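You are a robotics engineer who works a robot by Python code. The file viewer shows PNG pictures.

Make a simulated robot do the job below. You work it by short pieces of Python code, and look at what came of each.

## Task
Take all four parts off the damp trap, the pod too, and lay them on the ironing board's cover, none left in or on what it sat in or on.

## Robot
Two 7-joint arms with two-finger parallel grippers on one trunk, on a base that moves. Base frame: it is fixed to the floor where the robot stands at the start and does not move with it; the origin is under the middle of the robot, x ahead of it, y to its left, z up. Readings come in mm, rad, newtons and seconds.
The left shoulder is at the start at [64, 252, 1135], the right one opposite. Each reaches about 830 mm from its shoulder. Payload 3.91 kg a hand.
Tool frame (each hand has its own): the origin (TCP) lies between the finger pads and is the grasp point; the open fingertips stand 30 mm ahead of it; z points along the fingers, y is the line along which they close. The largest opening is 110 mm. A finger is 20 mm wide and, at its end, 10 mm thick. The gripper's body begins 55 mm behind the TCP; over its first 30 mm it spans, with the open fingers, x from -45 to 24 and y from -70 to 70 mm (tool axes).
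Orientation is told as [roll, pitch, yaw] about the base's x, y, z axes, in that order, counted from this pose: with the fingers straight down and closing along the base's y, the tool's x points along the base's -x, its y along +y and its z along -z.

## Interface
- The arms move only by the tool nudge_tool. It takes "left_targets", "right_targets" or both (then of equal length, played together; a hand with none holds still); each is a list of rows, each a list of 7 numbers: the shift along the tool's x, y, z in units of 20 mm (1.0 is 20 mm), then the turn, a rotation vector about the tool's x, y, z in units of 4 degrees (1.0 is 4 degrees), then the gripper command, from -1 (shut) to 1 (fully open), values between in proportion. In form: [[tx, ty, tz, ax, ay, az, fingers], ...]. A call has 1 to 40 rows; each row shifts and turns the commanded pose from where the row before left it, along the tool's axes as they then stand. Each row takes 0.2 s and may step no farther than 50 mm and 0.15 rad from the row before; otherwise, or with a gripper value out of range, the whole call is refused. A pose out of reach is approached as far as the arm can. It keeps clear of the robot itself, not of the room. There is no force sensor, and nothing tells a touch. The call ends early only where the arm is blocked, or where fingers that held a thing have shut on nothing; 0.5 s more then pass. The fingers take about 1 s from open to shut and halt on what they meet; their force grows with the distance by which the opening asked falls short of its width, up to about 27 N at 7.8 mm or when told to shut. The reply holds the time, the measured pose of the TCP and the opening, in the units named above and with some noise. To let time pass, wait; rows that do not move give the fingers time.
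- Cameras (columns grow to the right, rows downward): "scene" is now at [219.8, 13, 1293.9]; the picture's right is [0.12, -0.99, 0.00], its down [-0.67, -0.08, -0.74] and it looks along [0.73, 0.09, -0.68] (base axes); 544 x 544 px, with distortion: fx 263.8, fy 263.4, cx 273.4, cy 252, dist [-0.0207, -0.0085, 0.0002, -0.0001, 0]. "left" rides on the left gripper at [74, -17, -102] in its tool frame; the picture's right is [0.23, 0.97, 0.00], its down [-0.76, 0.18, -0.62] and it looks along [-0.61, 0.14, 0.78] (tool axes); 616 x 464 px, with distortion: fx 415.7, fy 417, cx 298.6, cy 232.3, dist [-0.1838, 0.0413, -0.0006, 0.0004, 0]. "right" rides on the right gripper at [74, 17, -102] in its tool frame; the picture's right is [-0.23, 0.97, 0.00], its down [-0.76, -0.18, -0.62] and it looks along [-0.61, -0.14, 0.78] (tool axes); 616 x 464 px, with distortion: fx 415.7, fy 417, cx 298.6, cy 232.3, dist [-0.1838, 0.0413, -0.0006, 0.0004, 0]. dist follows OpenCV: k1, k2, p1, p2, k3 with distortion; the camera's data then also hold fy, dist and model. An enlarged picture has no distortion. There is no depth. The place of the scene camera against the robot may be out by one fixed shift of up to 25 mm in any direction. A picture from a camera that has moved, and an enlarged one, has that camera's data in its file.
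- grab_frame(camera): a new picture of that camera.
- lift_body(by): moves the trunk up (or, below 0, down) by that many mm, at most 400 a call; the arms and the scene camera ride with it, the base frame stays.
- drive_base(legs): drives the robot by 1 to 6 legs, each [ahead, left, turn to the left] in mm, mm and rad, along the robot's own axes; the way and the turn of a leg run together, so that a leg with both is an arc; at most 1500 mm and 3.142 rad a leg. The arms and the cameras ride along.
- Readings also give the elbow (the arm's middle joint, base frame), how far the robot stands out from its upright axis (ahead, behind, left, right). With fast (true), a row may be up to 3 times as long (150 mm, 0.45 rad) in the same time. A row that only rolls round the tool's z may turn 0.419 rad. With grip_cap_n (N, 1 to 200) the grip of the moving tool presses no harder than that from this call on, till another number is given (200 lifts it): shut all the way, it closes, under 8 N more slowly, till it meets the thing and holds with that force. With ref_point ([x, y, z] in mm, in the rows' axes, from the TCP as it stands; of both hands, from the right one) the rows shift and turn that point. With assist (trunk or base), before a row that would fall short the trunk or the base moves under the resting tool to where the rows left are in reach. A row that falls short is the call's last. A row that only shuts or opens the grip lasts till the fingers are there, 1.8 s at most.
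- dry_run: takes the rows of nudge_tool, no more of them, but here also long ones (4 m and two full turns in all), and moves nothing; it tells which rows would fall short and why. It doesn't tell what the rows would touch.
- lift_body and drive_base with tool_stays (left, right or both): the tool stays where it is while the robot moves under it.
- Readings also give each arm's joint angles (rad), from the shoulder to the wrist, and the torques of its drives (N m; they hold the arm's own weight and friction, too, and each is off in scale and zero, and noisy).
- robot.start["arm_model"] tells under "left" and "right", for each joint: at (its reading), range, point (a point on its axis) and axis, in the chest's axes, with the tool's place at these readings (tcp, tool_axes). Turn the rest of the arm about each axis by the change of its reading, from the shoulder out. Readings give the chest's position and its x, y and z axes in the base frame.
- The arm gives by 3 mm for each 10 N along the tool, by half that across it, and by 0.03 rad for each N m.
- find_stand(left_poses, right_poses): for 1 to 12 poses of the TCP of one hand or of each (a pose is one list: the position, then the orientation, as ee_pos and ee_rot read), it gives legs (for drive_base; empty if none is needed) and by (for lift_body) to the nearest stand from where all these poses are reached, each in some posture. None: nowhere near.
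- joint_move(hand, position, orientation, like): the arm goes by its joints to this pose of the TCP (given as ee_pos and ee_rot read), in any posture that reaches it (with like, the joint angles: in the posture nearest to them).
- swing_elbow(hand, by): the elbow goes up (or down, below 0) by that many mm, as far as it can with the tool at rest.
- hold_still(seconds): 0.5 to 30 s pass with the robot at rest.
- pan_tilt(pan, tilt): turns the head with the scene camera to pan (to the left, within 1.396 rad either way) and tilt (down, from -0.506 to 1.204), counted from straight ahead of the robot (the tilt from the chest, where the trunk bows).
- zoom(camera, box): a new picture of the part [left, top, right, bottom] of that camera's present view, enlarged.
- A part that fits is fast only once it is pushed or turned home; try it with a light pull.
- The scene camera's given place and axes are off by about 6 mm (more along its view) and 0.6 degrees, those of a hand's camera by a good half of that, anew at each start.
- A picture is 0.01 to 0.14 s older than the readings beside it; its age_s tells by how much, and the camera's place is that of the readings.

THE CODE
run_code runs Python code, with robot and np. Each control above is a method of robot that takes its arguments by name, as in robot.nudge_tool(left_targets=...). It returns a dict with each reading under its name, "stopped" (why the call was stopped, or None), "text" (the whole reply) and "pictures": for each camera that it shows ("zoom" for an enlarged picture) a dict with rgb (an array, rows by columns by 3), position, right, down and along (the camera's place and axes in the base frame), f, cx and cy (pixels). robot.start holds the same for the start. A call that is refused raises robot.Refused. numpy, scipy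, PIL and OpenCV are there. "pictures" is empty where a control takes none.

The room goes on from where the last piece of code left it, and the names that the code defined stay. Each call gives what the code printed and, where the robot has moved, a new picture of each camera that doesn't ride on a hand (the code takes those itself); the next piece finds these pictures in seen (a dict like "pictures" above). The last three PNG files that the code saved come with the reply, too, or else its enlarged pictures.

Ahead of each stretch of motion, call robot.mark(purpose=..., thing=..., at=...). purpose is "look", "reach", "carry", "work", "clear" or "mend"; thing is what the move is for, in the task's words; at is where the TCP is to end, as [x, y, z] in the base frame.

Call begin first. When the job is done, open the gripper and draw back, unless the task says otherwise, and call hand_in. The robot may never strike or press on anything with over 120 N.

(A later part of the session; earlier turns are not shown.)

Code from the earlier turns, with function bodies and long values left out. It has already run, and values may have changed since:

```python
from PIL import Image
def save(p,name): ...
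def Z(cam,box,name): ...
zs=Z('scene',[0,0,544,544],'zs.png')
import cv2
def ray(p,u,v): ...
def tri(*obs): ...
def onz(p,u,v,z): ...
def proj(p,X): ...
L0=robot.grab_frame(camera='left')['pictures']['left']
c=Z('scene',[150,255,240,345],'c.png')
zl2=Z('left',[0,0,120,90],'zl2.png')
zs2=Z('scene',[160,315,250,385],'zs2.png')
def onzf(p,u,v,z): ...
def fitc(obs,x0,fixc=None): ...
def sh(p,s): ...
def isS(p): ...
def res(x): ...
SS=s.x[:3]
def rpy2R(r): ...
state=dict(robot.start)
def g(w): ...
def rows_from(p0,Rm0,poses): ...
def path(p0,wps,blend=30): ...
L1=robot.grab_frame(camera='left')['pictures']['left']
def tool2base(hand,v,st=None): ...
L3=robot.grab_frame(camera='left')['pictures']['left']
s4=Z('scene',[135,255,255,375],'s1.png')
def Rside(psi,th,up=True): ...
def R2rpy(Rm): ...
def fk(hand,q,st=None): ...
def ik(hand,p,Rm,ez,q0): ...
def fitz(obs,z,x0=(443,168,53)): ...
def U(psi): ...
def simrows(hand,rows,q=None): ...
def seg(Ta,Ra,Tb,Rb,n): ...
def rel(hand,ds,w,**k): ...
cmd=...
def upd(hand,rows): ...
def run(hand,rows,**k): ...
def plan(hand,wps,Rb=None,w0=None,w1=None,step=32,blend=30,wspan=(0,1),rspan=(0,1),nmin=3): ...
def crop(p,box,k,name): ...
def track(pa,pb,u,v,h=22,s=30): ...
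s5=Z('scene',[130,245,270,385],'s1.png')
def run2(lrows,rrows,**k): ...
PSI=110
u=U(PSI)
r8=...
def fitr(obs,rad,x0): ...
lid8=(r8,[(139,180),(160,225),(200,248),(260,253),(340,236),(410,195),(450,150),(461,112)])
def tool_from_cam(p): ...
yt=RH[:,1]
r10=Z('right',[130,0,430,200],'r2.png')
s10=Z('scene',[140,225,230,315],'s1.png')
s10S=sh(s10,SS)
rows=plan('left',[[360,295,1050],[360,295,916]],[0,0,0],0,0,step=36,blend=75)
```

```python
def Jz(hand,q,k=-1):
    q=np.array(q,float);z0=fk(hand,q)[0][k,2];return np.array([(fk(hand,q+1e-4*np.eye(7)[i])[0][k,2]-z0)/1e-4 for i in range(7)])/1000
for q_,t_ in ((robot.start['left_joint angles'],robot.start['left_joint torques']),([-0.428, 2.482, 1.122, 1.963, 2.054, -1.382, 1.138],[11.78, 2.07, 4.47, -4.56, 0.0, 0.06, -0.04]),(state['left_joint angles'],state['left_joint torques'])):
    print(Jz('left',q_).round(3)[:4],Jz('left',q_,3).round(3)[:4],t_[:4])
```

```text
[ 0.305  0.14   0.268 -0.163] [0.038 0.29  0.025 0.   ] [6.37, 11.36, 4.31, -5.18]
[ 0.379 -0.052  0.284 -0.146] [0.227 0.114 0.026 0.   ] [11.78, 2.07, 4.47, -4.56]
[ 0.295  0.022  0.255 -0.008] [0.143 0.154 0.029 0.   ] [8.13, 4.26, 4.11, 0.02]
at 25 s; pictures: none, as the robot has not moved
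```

```python
r=run('left',rel('left',[[0,0,-1.5]],0))
robot.mark(purpose='clear',thing='pod',at=[360,295,960])
r=run('left',[[0,0,0,0,0,0,g(64)]])
robot.mark(purpose='reach',thing='lid',at=[444,170,1005])
lr=plan('left',[[360,295,1048],[444,170,1048],[444,170,1005]],[0,0,0],64,64,step=38,blend=[80,26])
p,Rm=cmd['right'];n=len(lr)
rr=rows_from(p,Rm,[(p-np.array([0,0,3.0])*np.clip((i-4)/4,0,1),Rm,110) for i in range(n)])
r=run2(lr,rr)
r9=Z('right',[100,0,500,300],'r2.png')
s9=Z('scene',[140,245,280,385],'s1.png')
L9=robot.grab_frame(camera='left')['pictures']['left'];save(L9,'l.png')
```

```text
1 rows; stopped None t 25.7 [360.2, 296.1, 915.4] [-0.004, -0.001, -0.003] w 30.7 | cmd [360.  295.  914.5] [ 0.  0. -0.] elbow [207.5, 546.3, 1200.2] tq [7.49, 4.15, 3.63, -0.74, -0.2, 0.19, -0.01]
1 rows; stopped None t 26.5 [358.9, 296.5, 914.5] [-0.004, -0.001, -0.003] w 63.4 | cmd [360.  295.  914.5] [ 0.  0. -0.] elbow [204.9, 547.6, 1199.1] tq [8.32, 5.25, 4.26, 0.01, -0.07, 0.1, 0.02]
12 rows; stopped None t 29.3
  left [445.3, 170.8, 1007.6] [0.001, 0.001, -0.002] w 63.4 | cmd [ 444.  170. 1005.] [-0.  0.  0.] elbow [306.6, 434.2, 1277.1] q [-0.524, 2.487, 1.058, 2.009, 1.937, -1.272, 1.18] tq [11.59, 1.03, 4.64, -3.22, -0.1, 0.11, 0.01]
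  right [456.6, 130.7, 963.2] [0.0, 1.317, -1.219] w 109.9 | cmd [457.3 130.  960.5] [-0.     1.309 -1.222] elbow [389.2, -311.0, 1076.6] q [1.881, 0.272, -1.728, 1.461, -0.276, 0.684, -1.599] tq [19.63, -1.18, 6.82, 1.85, 0.0, 0.03, -0.01]
r2.png {'position': array([ 498.5,   59.7, 1060.3]), 'right': array([ 0.9351,  0.2774, -0.2204]), 'down': array([ 0.1032, -0.8084, -0.5795]), 'along': array([-0.339 ,  0.5191, -0.7846]), 'f': 573.3, 'cx': 305.9, 'cy': 360.0, 'age_s': 0.046} (462, 616, 3)
s1.png {'position': array([ 219.3,   12.9, 1294.6]), 'right': array([ 1.223e-01, -9.925e-01, -1.000e-04]), 'down': array([-0.6709, -0.0826, -0.7369]), 'along': array([ 0.7314,  0.0902, -0.676 ]), 'f': 1011.4, 'cx': 518.1, 'cy': 26.8, 'age_s': 0.039} (544, 544, 3)
at 29 s; pictures: scene, r2.png, s1.png, l.png
```

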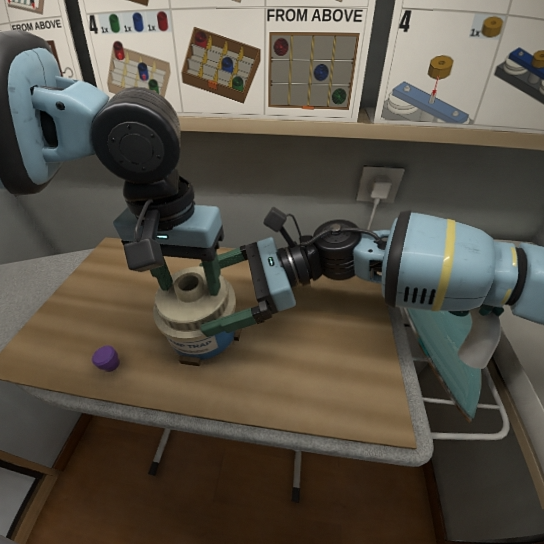

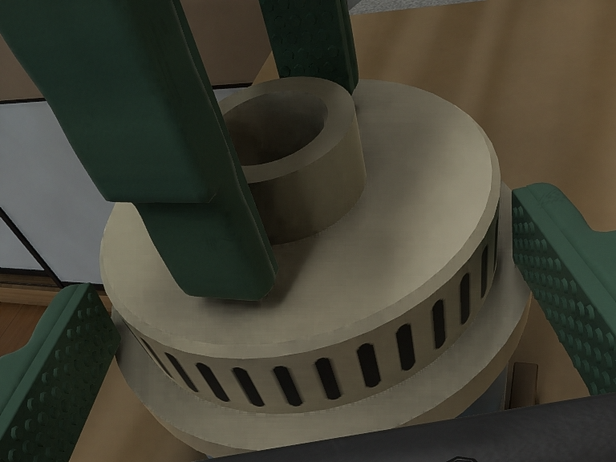

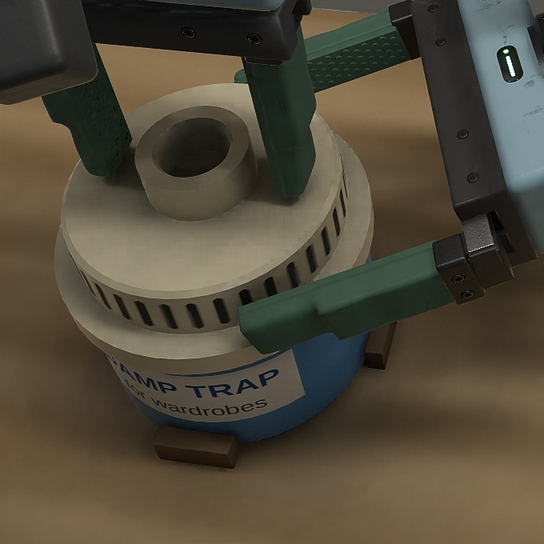

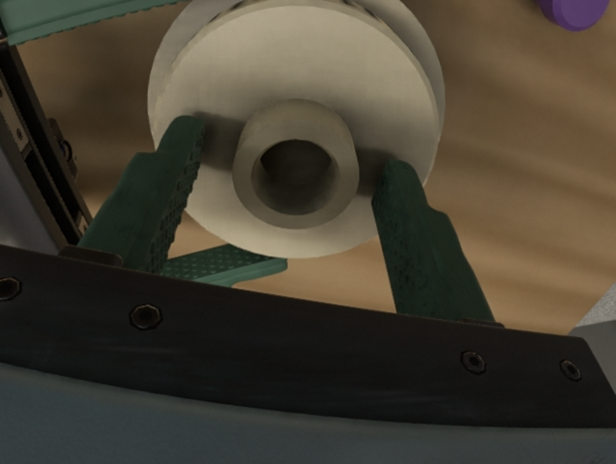

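```python
r=run('left',rel('left',[[0,0,1.0],[0,0,0]],0))
robot.mark(purpose='work',thing='lid',at=[444,170,1020])
r=run('left',plan('left',[cmd['left'][0]+[0,0,13]],None,0,0,nmin=5))
print(r['right_ee_pos'],r['right_grip_width'],r['right_joint torques'])
r9=Z('right',[100,0,500,300],'r2.png')
s9=Z('scene',[140,245,280,385],'s1.png')
```

```text
2 rows; stopped None t 30.3 [444.1, 170.4, 1006.7] [0.002, 0.001, -0.002] w 40.9 | cmd [ 444.  170. 1006.] [-0.  0.  0.] elbow [306.6, 434.2, 1277.1] tq [11.71, 2.78, 5.01, -3.9, 0.14, 0.49, -0.04]
5 rows; stopped None t 31.6 [446.3, 170.0, 1012.0] [0.007, 0.004, -0.003] w 40.9 | cmd [ 444.  170. 1019.] [-0.  0.  0.] elbow [305.3, 430.5, 1282.4] tq [17.28, -0.17, 8.6, -6.97, 0.19, 0.2, -0.08]
[458.8, 130.5, 967.6] 109.9 [14.74, 0.53, 1.08, 0.74, -1.32, 0.02, 0.06]
r2.png {'position': array([ 501. ,   59.9, 1063. ]), 'right': array([ 0.9349,  0.2812, -0.2165]), 'down': array([ 0.104 , -0.8002, -0.5906]), 'along': array([-0.3393,  0.5296, -0.7774]), 'f': 573.3, 'cx': 305.9, 'cy': 360.0, 'age_s': 0.042} (462, 616, 3)
s1.png {'position': array([ 220. ,   13. , 1294.5]), 'right': array([ 0.1223, -0.9925,  0.    ]), 'down': array([-0.6713, -0.0827, -0.7366]), 'along': array([ 0.731 ,  0.0901, -0.6764]), 'f': 1011.4, 'cx': 518.1, 'cy': 26.8, 'age_s': 0.035} (544, 544, 3)
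at 32 s; pictures: scene, r2.png, s1.png
```

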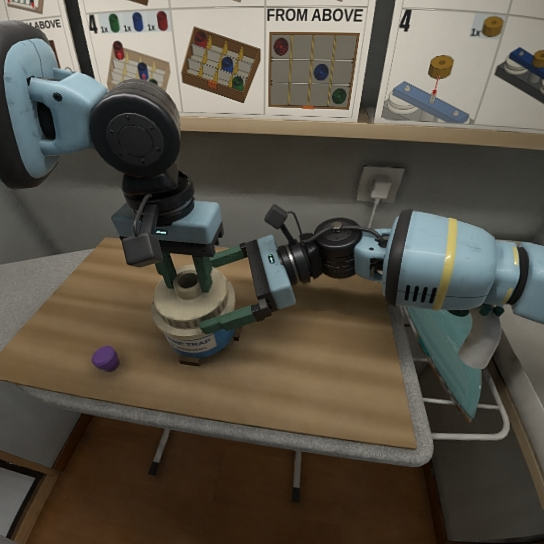

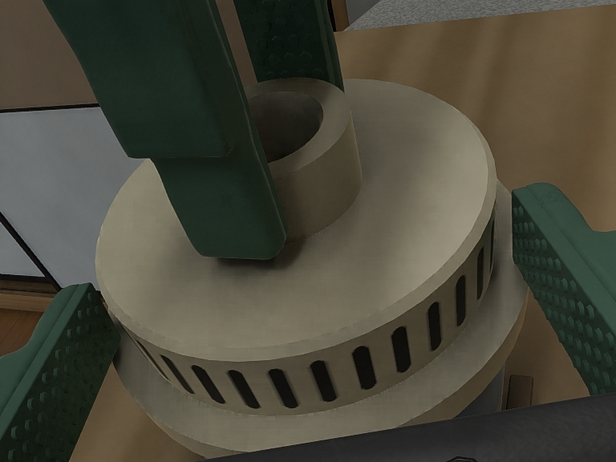

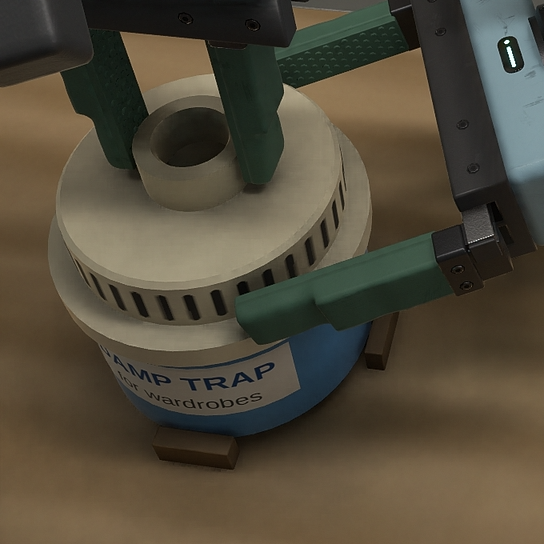

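```python
r=run2(rel('left',[[0,0,0.5],[0,0,1],[0,0,1],[0,0,0.5]],0),rel('right',[[0,0,-1.5],[0,0,-2],[0,0,-2],[0,0,-1]],110))
r9=Z('right',[100,0,500,300],'r2.png')
s9=Z('scene',[140,245,280,385],'s1.png')
```

```text
4 rows; stopped None t 32.9
  left [444.5, 169.1, 1015.5] [0.0, -0.001, -0.003] w 41.3 | cmd [ 444.  170. 1022.] [-0.  0.  0.] elbow [305.1, 433.0, 1276.3] q [-0.517, 2.482, 1.082, 2.005, 1.951, -1.3, 1.178] tq [17.77, 0.88, 8.8, -7.87, 0.09, -0.17, -0.13]
  right [457.5, 130.5, 963.6] [0.026, 1.335, -1.2] w 109.9 | cmd [457.3 129.8 954. ] [-0.     1.309 -1.222] elbow [385.6, -312.5, 1073.3] q [1.864, 0.272, -1.71, 1.454, -0.272, 0.691, -1.614] tq [13.47, -0.27, -1.74, 0.39, -2.13, -0.13, 0.07]
r2.png {'position': array([ 500.7,   58.4, 1058.9]), 'right': array([ 0.9348,  0.2834, -0.2144]), 'down': array([ 0.1039, -0.795 , -0.5977]), 'along': array([-0.3398,  0.5364, -0.7725]), 'f': 573.3, 'cx': 305.9, 'cy': 360.0, 'age_s': 0.023} (462, 616, 3)
s1.png {'position': array([ 220. ,   12.8, 1293.8]), 'right': array([ 1.223e-01, -9.925e-01, -1.000e-04]), 'down': array([-0.6711, -0.0826, -0.7367]), 'along': array([ 0.7312,  0.0902, -0.6762]), 'f': 1011.4, 'cx': 518.1, 'cy': 26.8, 'age_s': 0.049} (544, 544, 3)
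at 33 s; pictures: scene, r2.png, s1.png
```

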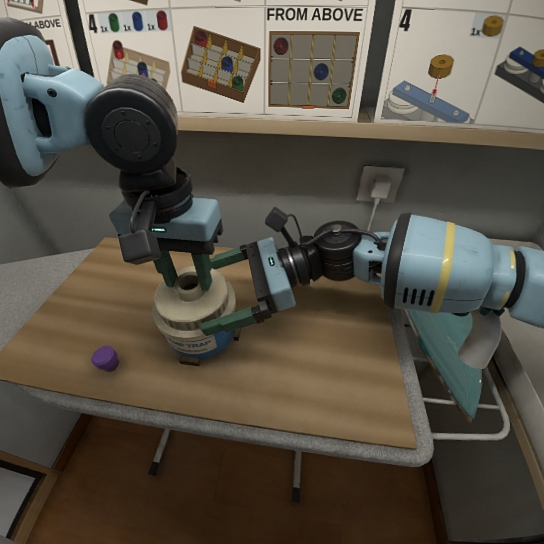

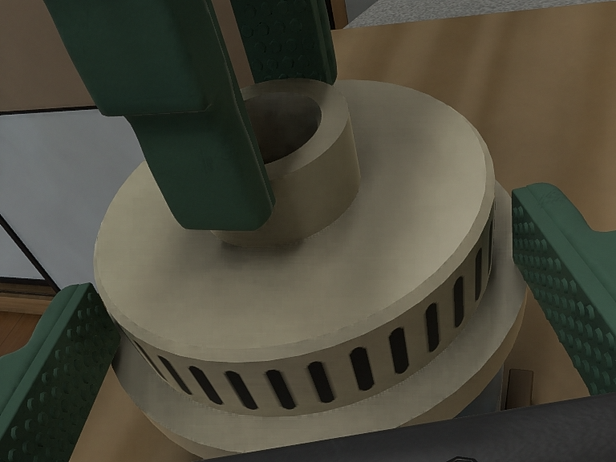

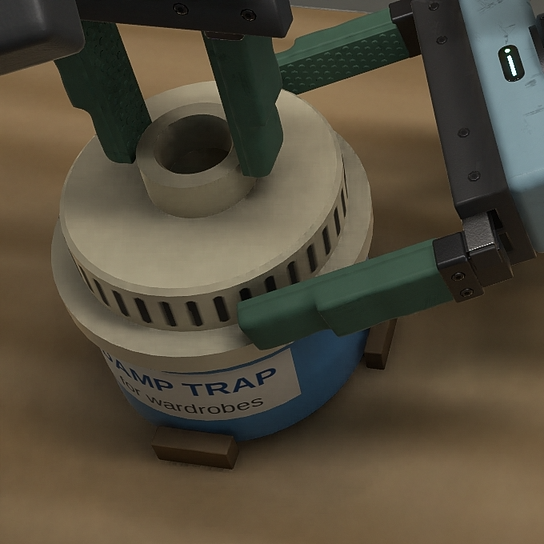

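```python
robot.mark(purpose='work',thing='lid',at=[444,170,1015])
p,Rm=cmd['left'];p1=np.array([444,170,1015.0])
poses=[(p-[0,0,4],Rm,0),(p1,Rm,0)]+[(p1,rpy2R([0,0,np.radians(a_)]),0) for a_ in (2,6,12,18,24,28,30)]
r=run('left',rows_from(p,Rm,poses))
print(r['right_ee_pos'],r['right_grip_width'],r['right_joint torques'])
r12=Z('right',[100,0,500,300],'r2.png')
s12=Z('scene',[140,245,280,385],'s1.png')
```

```text
9 rows; stopped None t 35.0 [444.4, 169.8, 1016.7] [0.004, -0.008, 0.497] w 39.7 | cmd [ 444.  170. 1015.] [0.    0.    0.524] elbow [306.7, 436.8, 1273.9] tq [12.26, 1.48, 6.11, -5.05, 0.26, 0.95, 0.55]
[459.1, 128.6, 962.3] 109.7 [13.22, -2.03, -0.41, 1.3, -1.76, -0.01, -0.04]
r2.png {'position': array([ 501.3,   58.4, 1057.3]), 'right': array([ 0.9334,  0.2855, -0.2176]), 'down': array([ 0.106 , -0.7985, -0.5927]), 'along': array([-0.3429,  0.5301, -0.7755]), 'f': 573.3, 'cx': 305.9, 'cy': 360.0, 'age_s': 0.036} (462, 616, 3)
s1.png {'position': array([ 219. ,   13.2, 1294. ]), 'right': array([ 1.224e-01, -9.925e-01,  2.000e-04]), 'down': array([-0.6705, -0.0828, -0.7372]), 'along': array([ 0.7317,  0.0901, -0.6756]), 'f': 1011.4, 'cx': 518.1, 'cy': 26.8, 'age_s': 0.028} (544, 544, 3)
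at 35 s; pictures: scene, r2.png, s1.png
```

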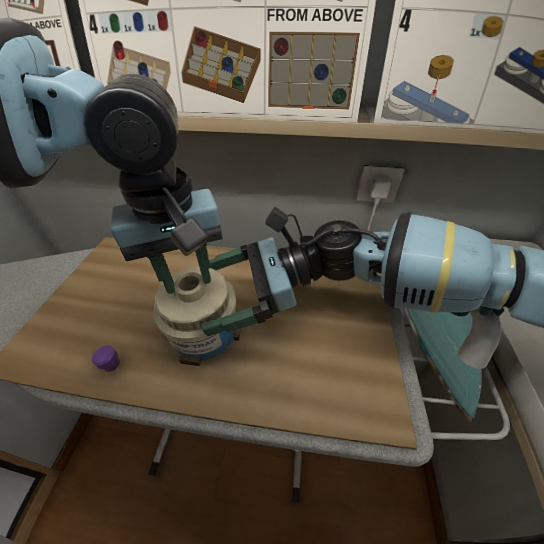

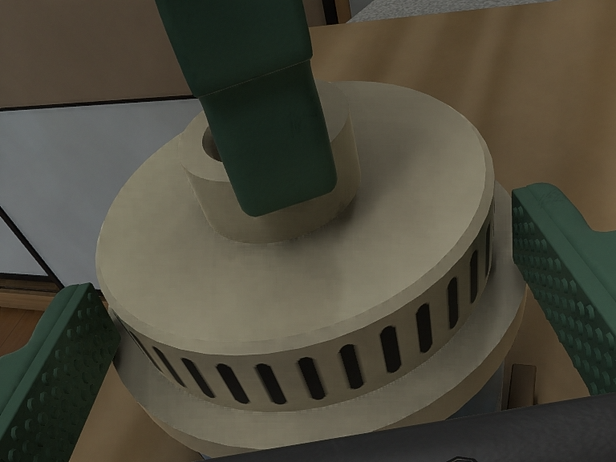

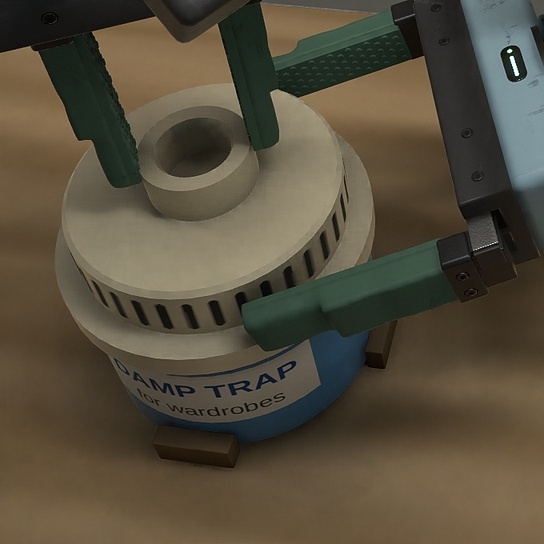

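```python
r13=Z('right',[130,0,430,200],'r2.png')
def unwrap(p,cxy,rad,z0,z1,a0,a1,k=6):
    A=np.radians(np.arange(a0,a1,1/k));Zs=np.linspace(z1,z0,int((z1-z0)*6))
    AA,ZZ=np.meshgrid(A,Zs);X=np.stack([cxy[0]+rad*np.cos(AA),cxy[1]+rad*np.sin(AA),ZZ],-1).reshape(-1,3)
    uv=proj(p,X).reshape(*AA.shape,2).astype(np.float32);return cv2.remap(p['rgb'],uv[...,0],uv[...,1],cv2.INTER_LINEAR)
def top(p,cxy,z,h=56,k=4):
    g_=np.arange(-h,h,1/k);XX,YY=np.meshgrid(g_,g_[::-1]);X=np.stack([cxy[0]+XX,cxy[1]+YY,XX*0+z],-1).reshape(-1,3)
    uv=proj(p,X).reshape(*XX.shape,2).astype(np.float32);return cv2.remap(p['rgb'],uv[...,0],uv[...,1],cv2.INTER_LINEAR)
def hp(im,s1=1.5,s2=9,gain=25):
    gg=im.astype(np.float32).mean(2);return np.clip(128+gain*(cv2.GaussianBlur(gg,(0,0),s1)-cv2.GaussianBlur(gg,(0,0),s2)),0,255).astype(np.uint8)
cc=(442,169)
Image.fromarray(np.hstack([hp(top(p_,cc,971)) for p_ in (r10,r9,r13)])).save('top.png')
Image.fromarray(np.vstack([unwrap(sh(p_,SS),(443,167.5),rad,z0,z1,130,270) for rad,z0,z1 in ((53.3,945,968),(58,880,925)) for p_ in (z1_,s9,s12)] if (z1_:=s5) else [])).save('un.png')
```

```text
r2.png {'position': array([ 501.3,   58.4, 1057.3]), 'right': array([ 0.9334,  0.2855, -0.2176]), 'down': array([ 0.106 , -0.7985, -0.5927]), 'along': array([-0.3429,  0.5301, -0.7755]), 'f': 780.5, 'cx': 348.6, 'cy': 500.3, 'age_s': 0.036} (462, 616, 3)
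at 35 s; pictures: r2.png, top.png, un.png
```

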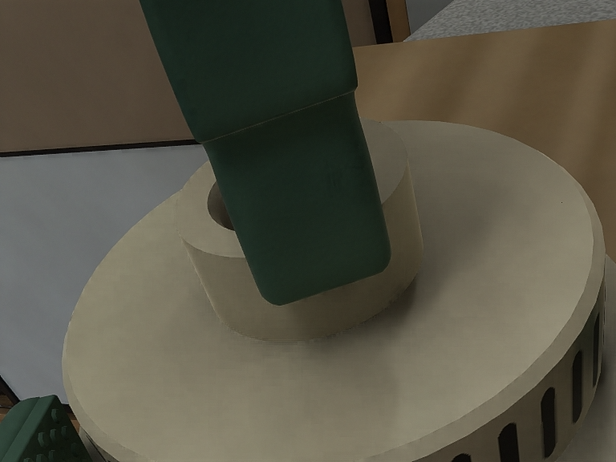

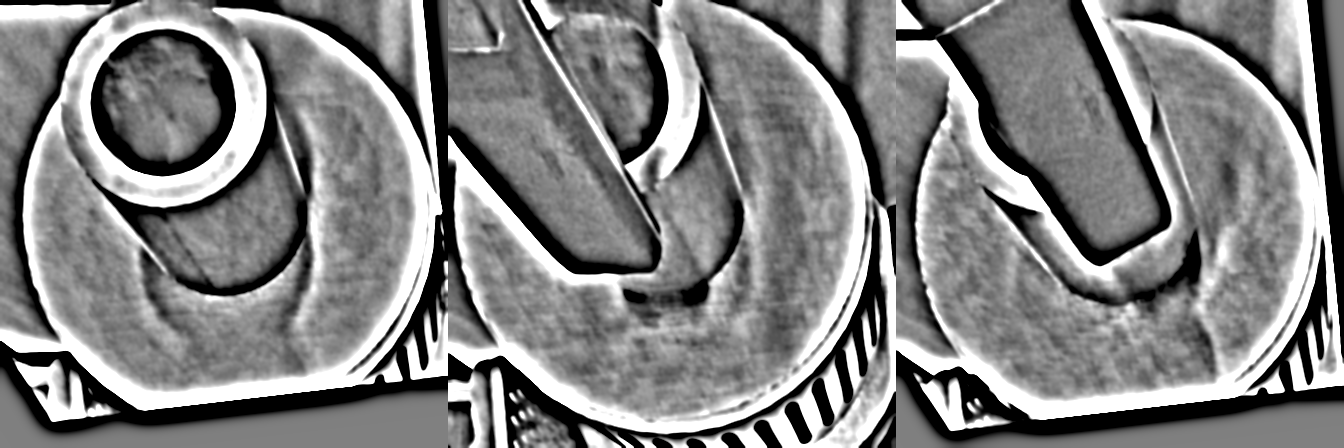

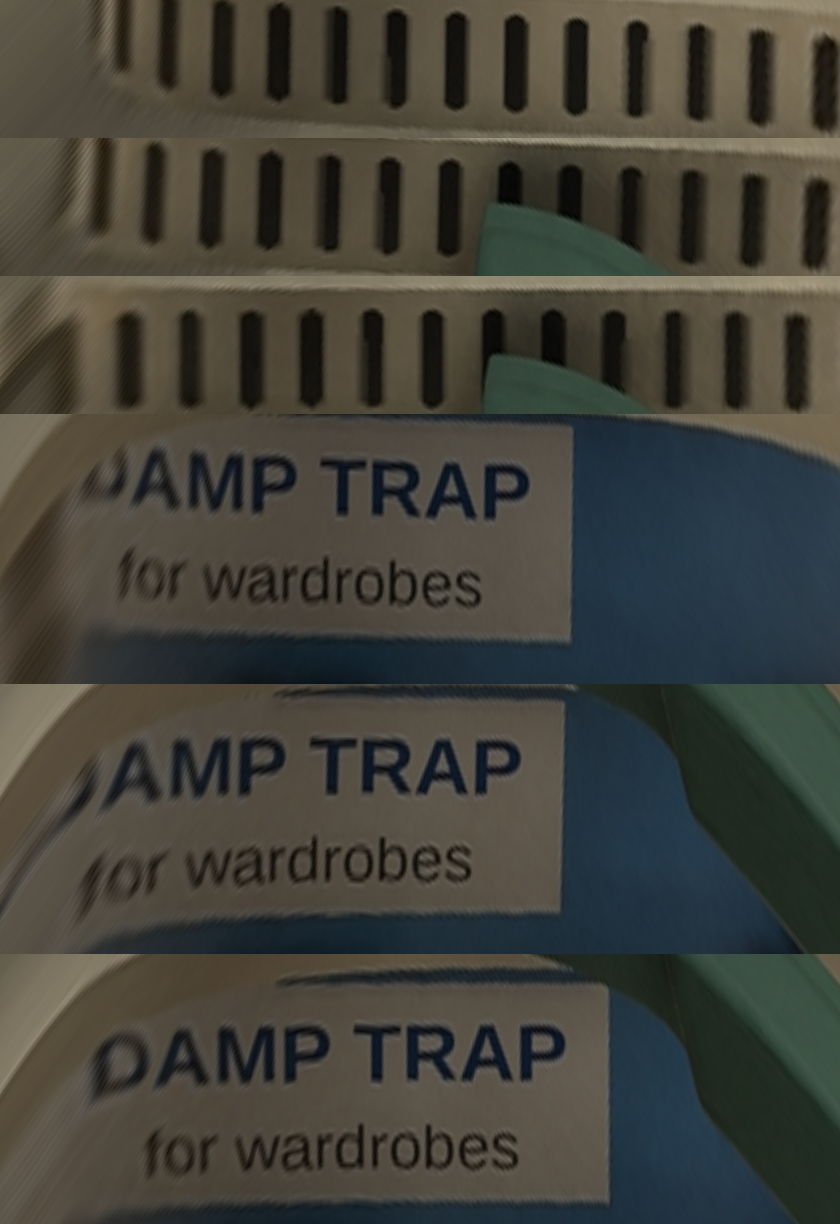

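```python
ims=[unwrap(r9,(441,169),53.3,946,970,220,360,k=9),unwrap(r12,(441.5,169),53.3,945,969,220,360,k=9),unwrap(sh(c,SS),(443,167.5),53.3,945,969,150,290,k=9),unwrap(sh(s9,SS),(443,168.5),53.3,946,970,150,290,k=9)]
s13=Z('scene',[150,255,240,345],'s1.png')
ims.append(unwrap(sh(s13,SS),(443,167.5),53.3,945,969,150,290,k=9))
Image.fromarray(np.clip(np.vstack(ims)*2.0,0,255).astype(np.uint8)).save('un.png')
l13=Z('left',[140,0,460,270],'l.png')
```

```text
s1.png {'position': array([ 219. ,   13.2, 1294. ]), 'right': array([ 1.224e-01, -9.925e-01,  2.000e-04]), 'down': array([-0.6705, -0.0828, -0.7372]), 'along': array([ 0.7317,  0.0901, -0.6756]), 'f': 1576.3, 'cx': 743.3, 'cy': -17.7, 'age_s': 0.028} (544, 544, 3)
l.png {'position': array([ 387.8,  118.7, 1116.5]), 'right': array([-0.6713,  0.7412,  0.002 ]), 'down': array([0.5775, 0.5213, 0.6283]), 'along': array([ 0.4647,  0.4229, -0.778 ]), 'f': 656.4, 'cx': 305.6, 'cy': 400.6, 'age_s': 0.049} (462, 616, 3)
at 35 s; pictures: s1.png, un.png, l.png
```

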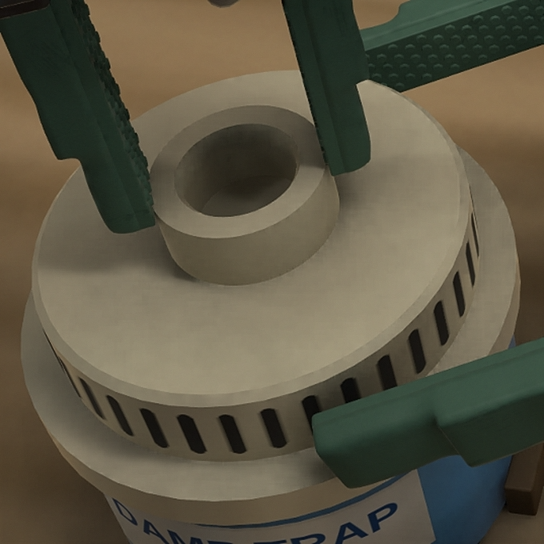

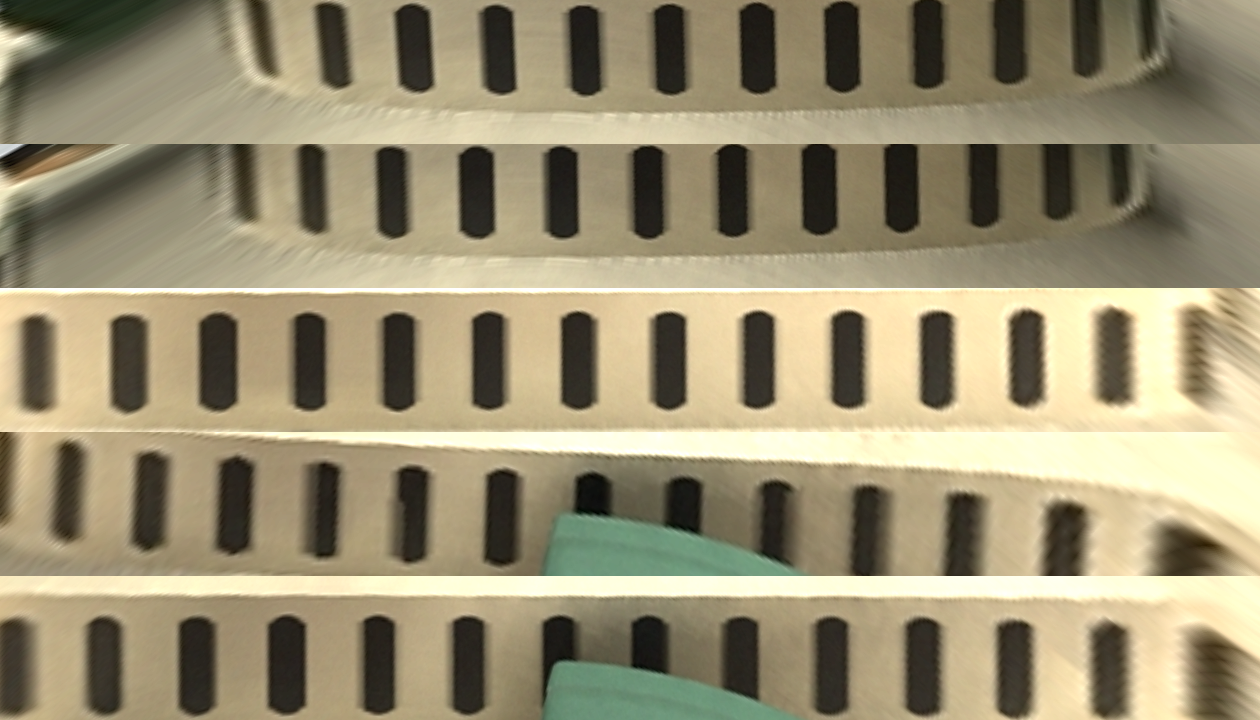

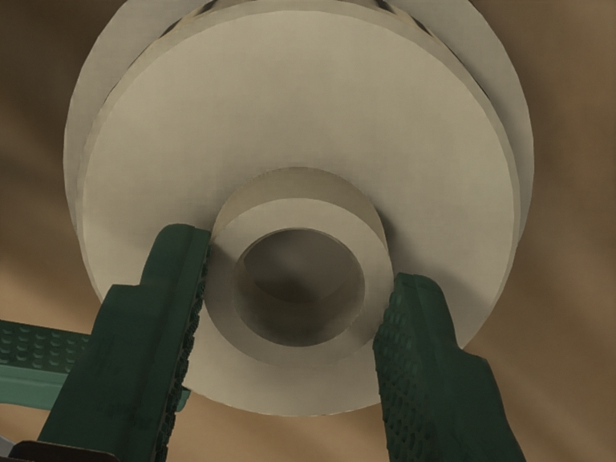

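```python
lid12=(r12,[(96,255),(115,312),(170,347),(240,356),(320,340),(400,300),(465,235),(494,175)])
print(fitc([lid8,lid12],[443,167,968,53]))
for rad in (52.7,53.3):
    X=fitr([lid12],rad,[443,167,968])[0];pt,Rt=tool_from_cam(r12);print(rad,X,'along u from TCP',(X-pt)@u,'lat',(X-pt)@yt,pt)
RT=Rside(PSI,21)
Cc=np.array([443,167.3,0])+yt*0.7
def PT(d,z): return Cc-u*d+[0,0,z]
rr=plan('right',[PT(40,966),PT(69,964),PT(69,914),PT(55,914)],RT,110,110,step=16,blend=[5,9,9],rspan=(0.3,0.85))
Q=simrows('right',rr);print(len(rr))
for q_ in Q[::2].tolist()+[Q[-1]]: print(fk('right',q_)[0][[3,4,5,7]].round(0).tolist())
print(robot.dry_run(right_targets=rr)['text'])
```

```text
(array([437.5, 175.2, 964.8,  54.1]), np.float64(0.75))
52.7 [438.1 172.2 966.9] along u from TCP 47.01052621043067 lat -3.3911360061270766 [457.36517239 129.18439224 961.23061923]
53.3 [437.3 173.5 965.8] along u from TCP 48.5057427321129 lat -3.69826391643244 [457.36517239 129.18439224 961.23061923]
10
[[387.0, -313.0, 1076.0], [449.0, -234.0, 1052.0], [522.0, -43.0, 1010.0], [458.0, 130.0, 965.0]]
[[386.0, -321.0, 1082.0], [449.0, -244.0, 1059.0], [526.0, -54.0, 1018.0], [462.0, 120.0, 973.0]]
[[384.0, -330.0, 1083.0], [449.0, -255.0, 1058.0], [531.0, -69.0, 1011.0], [468.0, 103.0, 959.0]]
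[[385.0, -324.0, 1079.0], [450.0, -250.0, 1049.0], [530.0, -65.0, 994.0], [468.0, 104.0, 932.0]]
[[386.0, -314.0, 1075.0], [449.0, -239.0, 1044.0], [526.0, -54.0, 986.0], [464.0, 114.0, 922.0]]
[[386.0, -312.0, 1075.0], [449.0, -237.0, 1044.0], [525.0, -51.0, 986.0], [463.0, 117.0, 922.0]]
every row is in reach
at 35 s; pictures: scene
```

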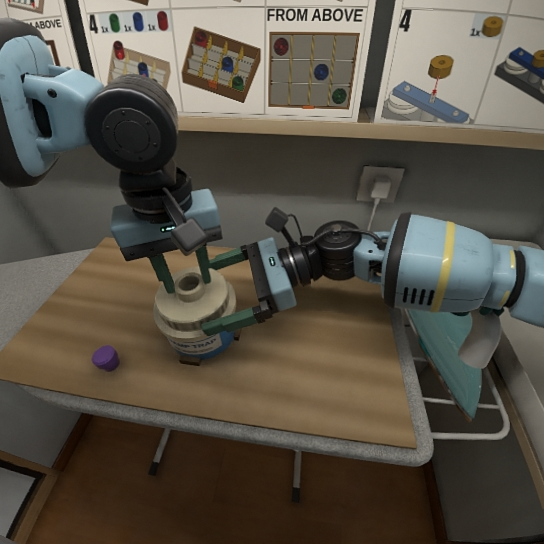

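```python
robot.mark(purpose='mend',thing='damp trap (hold its tub, not the lid)',at=PT(45,914).round(1).tolist())
p,Rm=cmd['right']
def Rth(t): return Rside(PSI,t)
poses=[(PT(40,960),Rth(15)),(PT(41,966),Rth(15)),(PT(50,968),Rth(15)),(PT(62,967),Rth(16)),(PT(67,958),Rth(17)),(PT(67,943),Rth(19)),(PT(67,928),Rth(20.5)),(PT(63,917),Rth(21)),(PT(56,914),Rth(21)),(PT(52,914),Rth(21))]
rr=rows_from(p,Rm,[(a_,b_,110) for a_,b_ in poses])
lr=[[0,0,0,0,0,0,g(54)]]*3+plan('left',[[444,170,1006]],[0,0,0],54,54,nmin=7)
r=run2(lr,rr)
r14=Z('right',[60,20,540,380],'r2.png')
s14=Z('scene',[140,255,280,395],'s1.png')
L14=robot.grab_frame(camera='left')['pictures']['left'];save(L14,'l.png')
```

```text
10 rows; stopped None t 37.5
  left [443.7, 170.0, 1006.7] [0.001, 0.004, -0.004] w 53.8 | cmd [ 444.  170. 1006.] [-0.  0. -0.] elbow [309.8, 439.0, 1265.9] q [-0.564, 2.47, 1.114, 2.009, 1.913, -1.316, 1.19] tq [11.36, 1.17, 4.74, -3.0, -0.15, 0.15, -0.05]
  right [461.6, 118.9, 913.2] [0.005, 1.21, -1.219] w 110.0 | cmd [461.4 118.7 914. ] [-0.     1.204 -1.222] elbow [386.9, -310.0, 1073.0] q [1.876, 0.264, -1.806, 1.424, -0.335, 0.681, -1.602] tq [21.7, -1.48, 9.26, 1.69, 0.57, 0.06, 0.16]
r2.png {'position': array([ 500.8,   58.4, 1019.5]), 'right': array([ 0.9435,  0.2559, -0.2107]), 'down': array([ 0.1235, -0.8612, -0.493 ]), 'along': array([-0.3076,  0.4391, -0.8441]), 'f': 472.4, 'cx': 306.2, 'cy': 274.6, 'age_s': 0.048} (462, 616, 3)
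s1.png {'position': array([ 220.1,   13. , 1293.2]), 'right': array([ 0.1223, -0.9925,  0.    ]), 'down': array([-0.671 , -0.0827, -0.7368]), 'along': array([ 0.7313,  0.0901, -0.6761]), 'f': 1009.2, 'cx': 518.1, 'cy': -11.8, 'age_s': 0.041} (544, 544, 3)
at 37 s; pictures: scene, r2.png, s1.png, l.png
```

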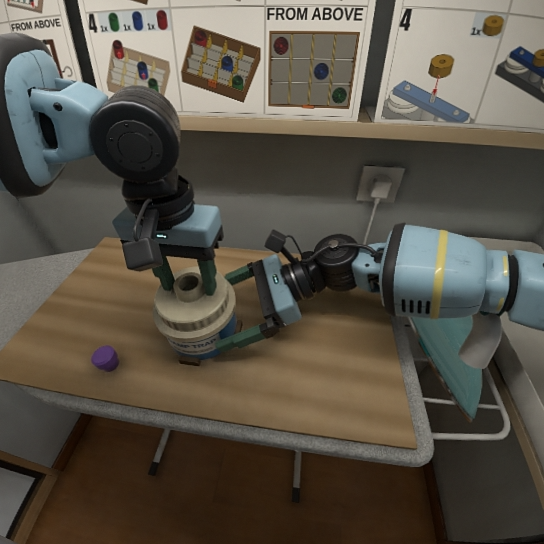

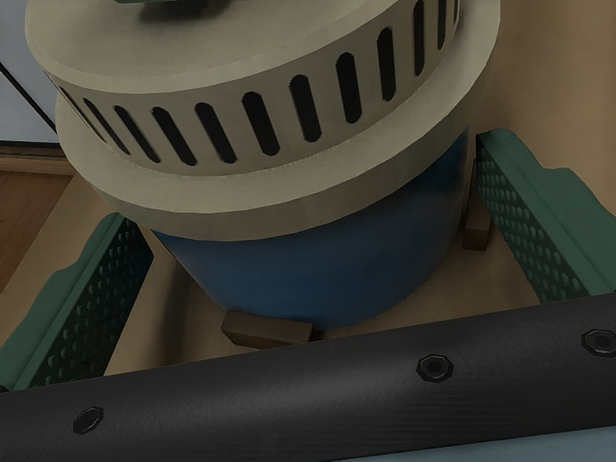

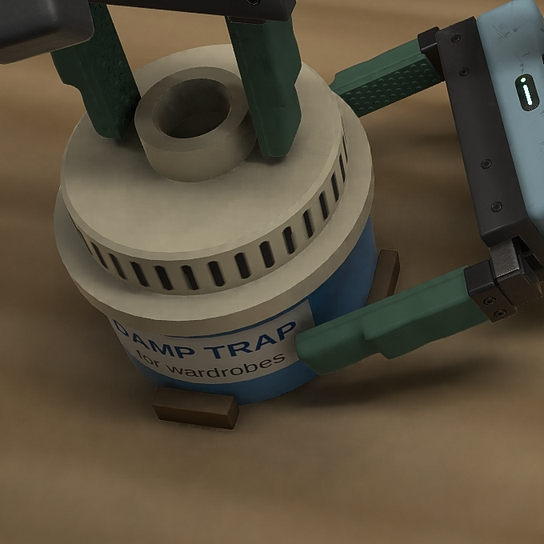

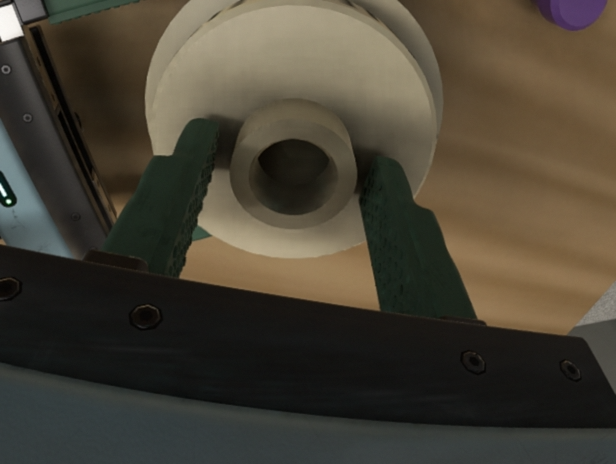

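```python
robot.mark(purpose='reach',thing='damp trap (its tub, to hold it)',at=PT(42,914).round(1).tolist())
rr=plan('right',[PT(42,914)],RT,110,110,nmin=4)+[[0,0,0,0,0,0,-1]]
lr=[[0,0,0,0,0,0,-1]]*len(rr)
r=run2(lr,rr)
r14=Z('right',[60,20,540,380],'r2.png')
s14=Z('scene',[140,255,280,395],'s1.png')
```

```text
5 rows; stopped None t 38.8
  left [444.2, 173.1, 1006.4] [0.006, 0.004, -0.004] w 40.6 | cmd [ 444.  170. 1006.] [-0.  0. -0.] elbow [310.0, 439.5, 1265.4] q [-0.562, 2.468, 1.112, 2.011, 1.913, -1.318, 1.19] tq [11.47, 2.69, 5.2, -3.32, 0.12, 0.54, -0.03]
  right [460.7, 127.0, 914.1] [0.005, 1.208, -1.219] w 109.1 | cmd [458.  128.1 914. ] [-0.     1.204 -1.222] elbow [389.0, -301.2, 1075.0] q [1.878, 0.244, -1.806, 1.417, -0.34, 0.67, -1.592] tq [21.72, -3.11, 9.44, 2.99, 0.64, 0.0, 0.06]
r2.png {'position': array([ 498.8,   67.2, 1019.8]), 'right': array([ 0.9439,  0.2552, -0.2098]), 'down': array([ 0.1242, -0.8626, -0.4905]), 'along': array([-0.3061,  0.4368, -0.8459]), 'f': 472.4, 'cx': 306.2, 'cy': 274.6, 'age_s': 0.029} (462, 616, 3)
s1.png {'position': array([ 220.2,   13. , 1293.2]), 'right': array([ 0.1224, -0.9925,  0.    ]), 'down': array([-0.6711, -0.0827, -0.7367]), 'along': array([ 0.7312,  0.0902, -0.6762]), 'f': 1009.2, 'cx': 518.1, 'cy': -11.8, 'age_s': 0.055} (544, 544, 3)
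at 39 s; pictures: scene, r2.png, s1.png
```

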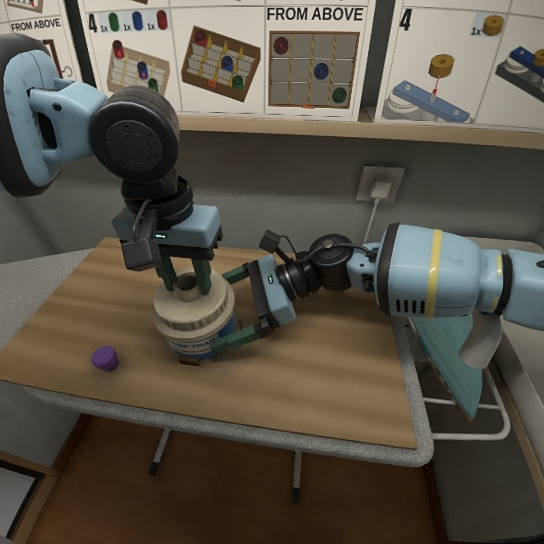

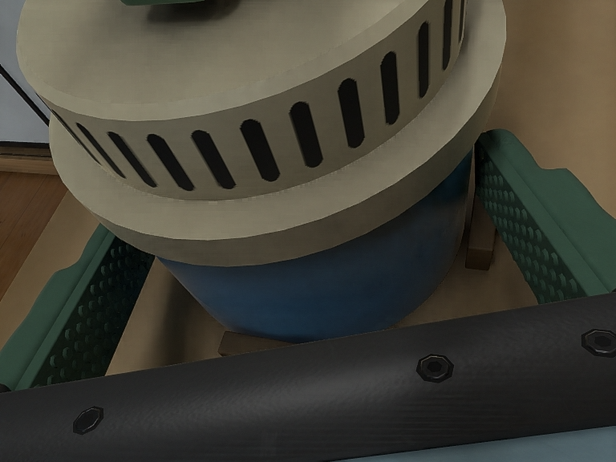

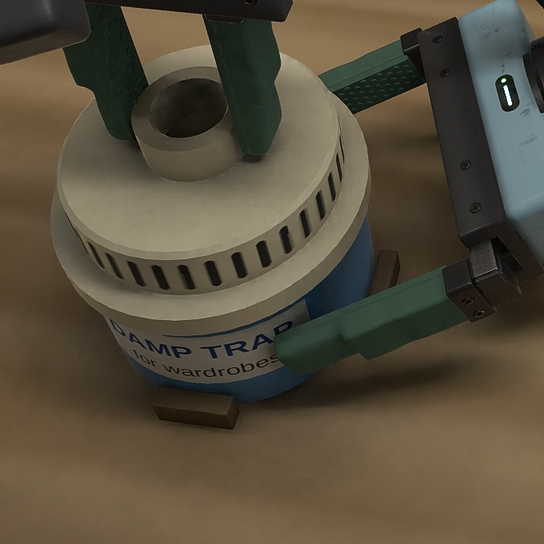

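```python
robot.mark(purpose='work',thing='lid',at=[444,171,1018])
r=run2(rel('left',[[0,0.5,0],[0,0.5,1],[0,0,2.5],[0,0,3],[0,0,3],[0,0,1.5]],0),rel('right',[[0,0,-1],[0,0,-1],[0,0,-1],[0,0,-0.5],[0,0,0],[0,0,0]],0))
r14=Z('right',[60,20,540,380],'r2.png')
s14=Z('scene',[140,255,280,395],'s1.png')
```

```text
6 rows; stopped None t 40.4
  left [443.9, 170.3, 1017.8] [0.004, 0.004, -0.006] w 40.6 | cmd [ 444.   171.1 1017. ] [-0.  0. -0.] elbow [306.9, 439.0, 1266.0] q [-0.562, 2.461, 1.141, 2.004, 1.925, -1.347, 1.185] tq [12.33, 0.97, 4.75, -3.18, 0.02, 0.07, -0.03]
  right [459.9, 127.5, 913.4] [0.006, 1.212, -1.22] w 109.0 | cmd [458.  128.1 910.5] [-0.     1.204 -1.222] elbow [389.4, -302.6, 1069.4] q [1.868, 0.243, -1.801, 1.414, -0.339, 0.672, -1.597] tq [19.1, -3.49, 6.48, 3.58, -0.04, 0.36, 0.05]
r2.png {'position': array([ 498. ,   66.6, 1018.5]), 'right': array([ 0.9435,  0.255 , -0.2116]), 'down': array([ 0.1206, -0.8591, -0.4974]), 'along': array([-0.3085,  0.4438, -0.8413]), 'f': 472.4, 'cx': 306.2, 'cy': 274.6, 'age_s': 0.043} (462, 616, 3)
s1.png {'position': array([ 220. ,   12.6, 1294.1]), 'right': array([ 1.223e-01, -9.925e-01, -3.000e-04]), 'down': array([-0.6711, -0.0825, -0.7367]), 'along': array([ 0.7312,  0.0903, -0.6762]), 'f': 1009.2, 'cx': 518.1, 'cy': -11.8, 'age_s': 0.036} (544, 544, 3)
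at 40 s; pictures: scene, r2.png, s1.png
```

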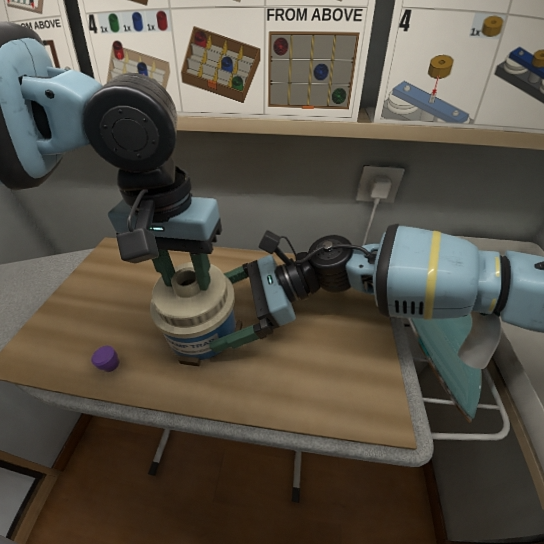

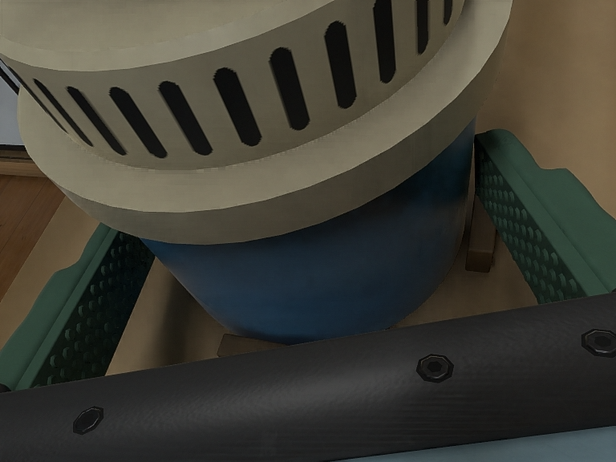

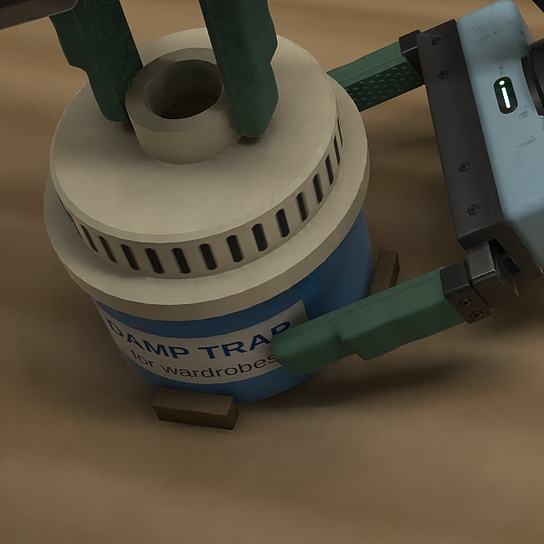

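```python
robot.mark(purpose='carry',thing='lid',at=[570,415,943])
r=run('left',plan('left',[[444,171,1064]],None,0,0,step=22))
R15=robot.grab_frame(camera='right')['pictures']['right'];save(R15,'r.png')
s15=Z('scene',[125,235,265,375],'s1.png')
```

```text
4 rows; stopped None t 41.4 [443.9, 170.6, 1064.9] [0.003, 0.004, -0.006] w 40.6 | cmd [ 444.  171. 1064.] [-0.  0. -0.] elbow [295.5, 441.6, 1287.5] tq [11.3, 2.05, 4.75, -4.53, -0.06, 0.03, -0.04]
s1.png {'position': array([ 219.8,   12.6, 1294. ]), 'right': array([ 1.223e-01, -9.925e-01, -3.000e-04]), 'down': array([-0.6711, -0.0825, -0.7368]), 'along': array([ 0.7312,  0.0903, -0.6761]), 'f': 1010.6, 'cx': 576.2, 'cy': 65.7, 'age_s': 0.051} (544, 544, 3)
at 41 s; pictures: scene, r.png, s1.png
```

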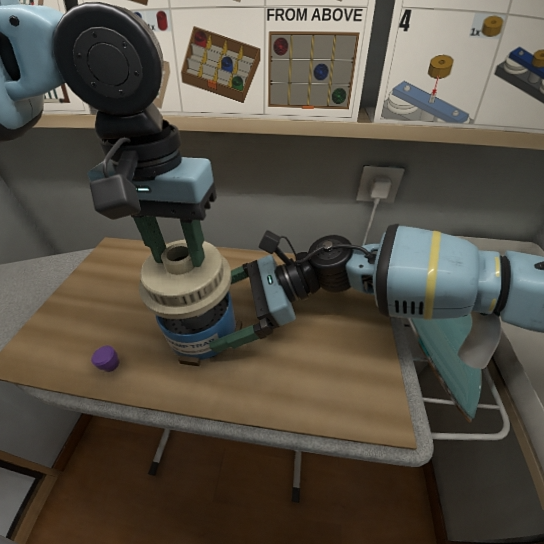

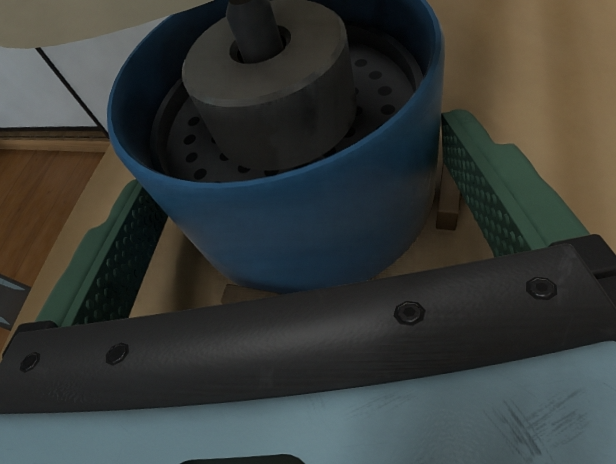

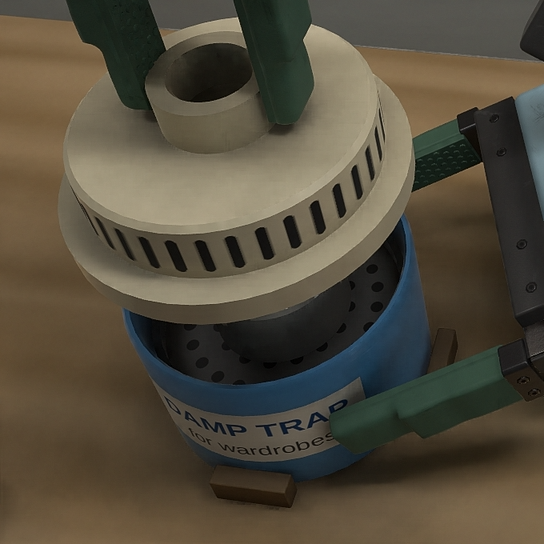

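```python
robot.mark(purpose='carry',thing='lid',at=[522,420,941])
rows=plan('left',[[522,420,1056],[522,420,941]],[0,0,0],0,0,step=38,blend=85)
print(robot.dry_run(left_targets=rows)['text'])
r=run('left',rows)
def fz(hand='left'):
    q_=state[hand+'_joint angles'];J=Jz(hand,q_)[:4];Je=Jz(hand,q_,3)[:4];t_=np.array(state[hand+'_joint torques'][:4])
    k=[0,2];return round(float(((t_-14*J-30*Je)[k]@J[k])/(J[k]@J[k])),1)
print('load',fz())
r16=Z('right',[90,0,470,285],'r.png')
s16=Z('scene',[150,275,245,370],'s1.png')
s17=Z('scene',[50,240,150,340],'s2.png')
```

```text
every row is in reach
14 rows; stopped None t 44.6 [521.4, 419.0, 942.9] [0.004, 0.004, -0.006] w 40.6 | cmd [522. 420. 941.] [0. 0. 0.] elbow [239.9, 528.5, 1193.8] tq [11.87, 4.18, 5.17, -1.8, -0.06, 0.12, 0.01]
load -0.0
r.png {'position': array([ 497.8,   66.6, 1018.5]), 'right': array([ 0.9438,  0.2538, -0.2116]), 'down': array([ 0.1195, -0.8592, -0.4975]), 'along': array([-0.308 ,  0.4444, -0.8412]), 'f': 605.6, 'cx': 341.2, 'cy': 379.6, 'age_s': 0.052} (462, 616, 3)
s1.png {'position': array([ 220.1,   12.7, 1293.4]), 'right': array([ 1.223e-01, -9.925e-01, -3.000e-04]), 'down': array([-0.6711, -0.0825, -0.7368]), 'along': array([ 0.7312,  0.0903, -0.6761]), 'f': 1489.8, 'cx': 703.9, 'cy': -129.9, 'age_s': 0.045} (544, 544, 3)
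s2.png {'position': array([ 220.1,   12.7, 1293.4]), 'right': array([ 1.223e-01, -9.925e-01, -3.000e-04]), 'down': array([-0.6711, -0.0825, -0.7368]), 'along': array([ 0.7312,  0.0903, -0.6761]), 'f': 1368.4, 'cx': 1187.1, 'cy': 69.8, 'age_s': 0.045} (544, 544, 3)
at 45 s; pictures: scene, r.png, s1.png, s2.png
```

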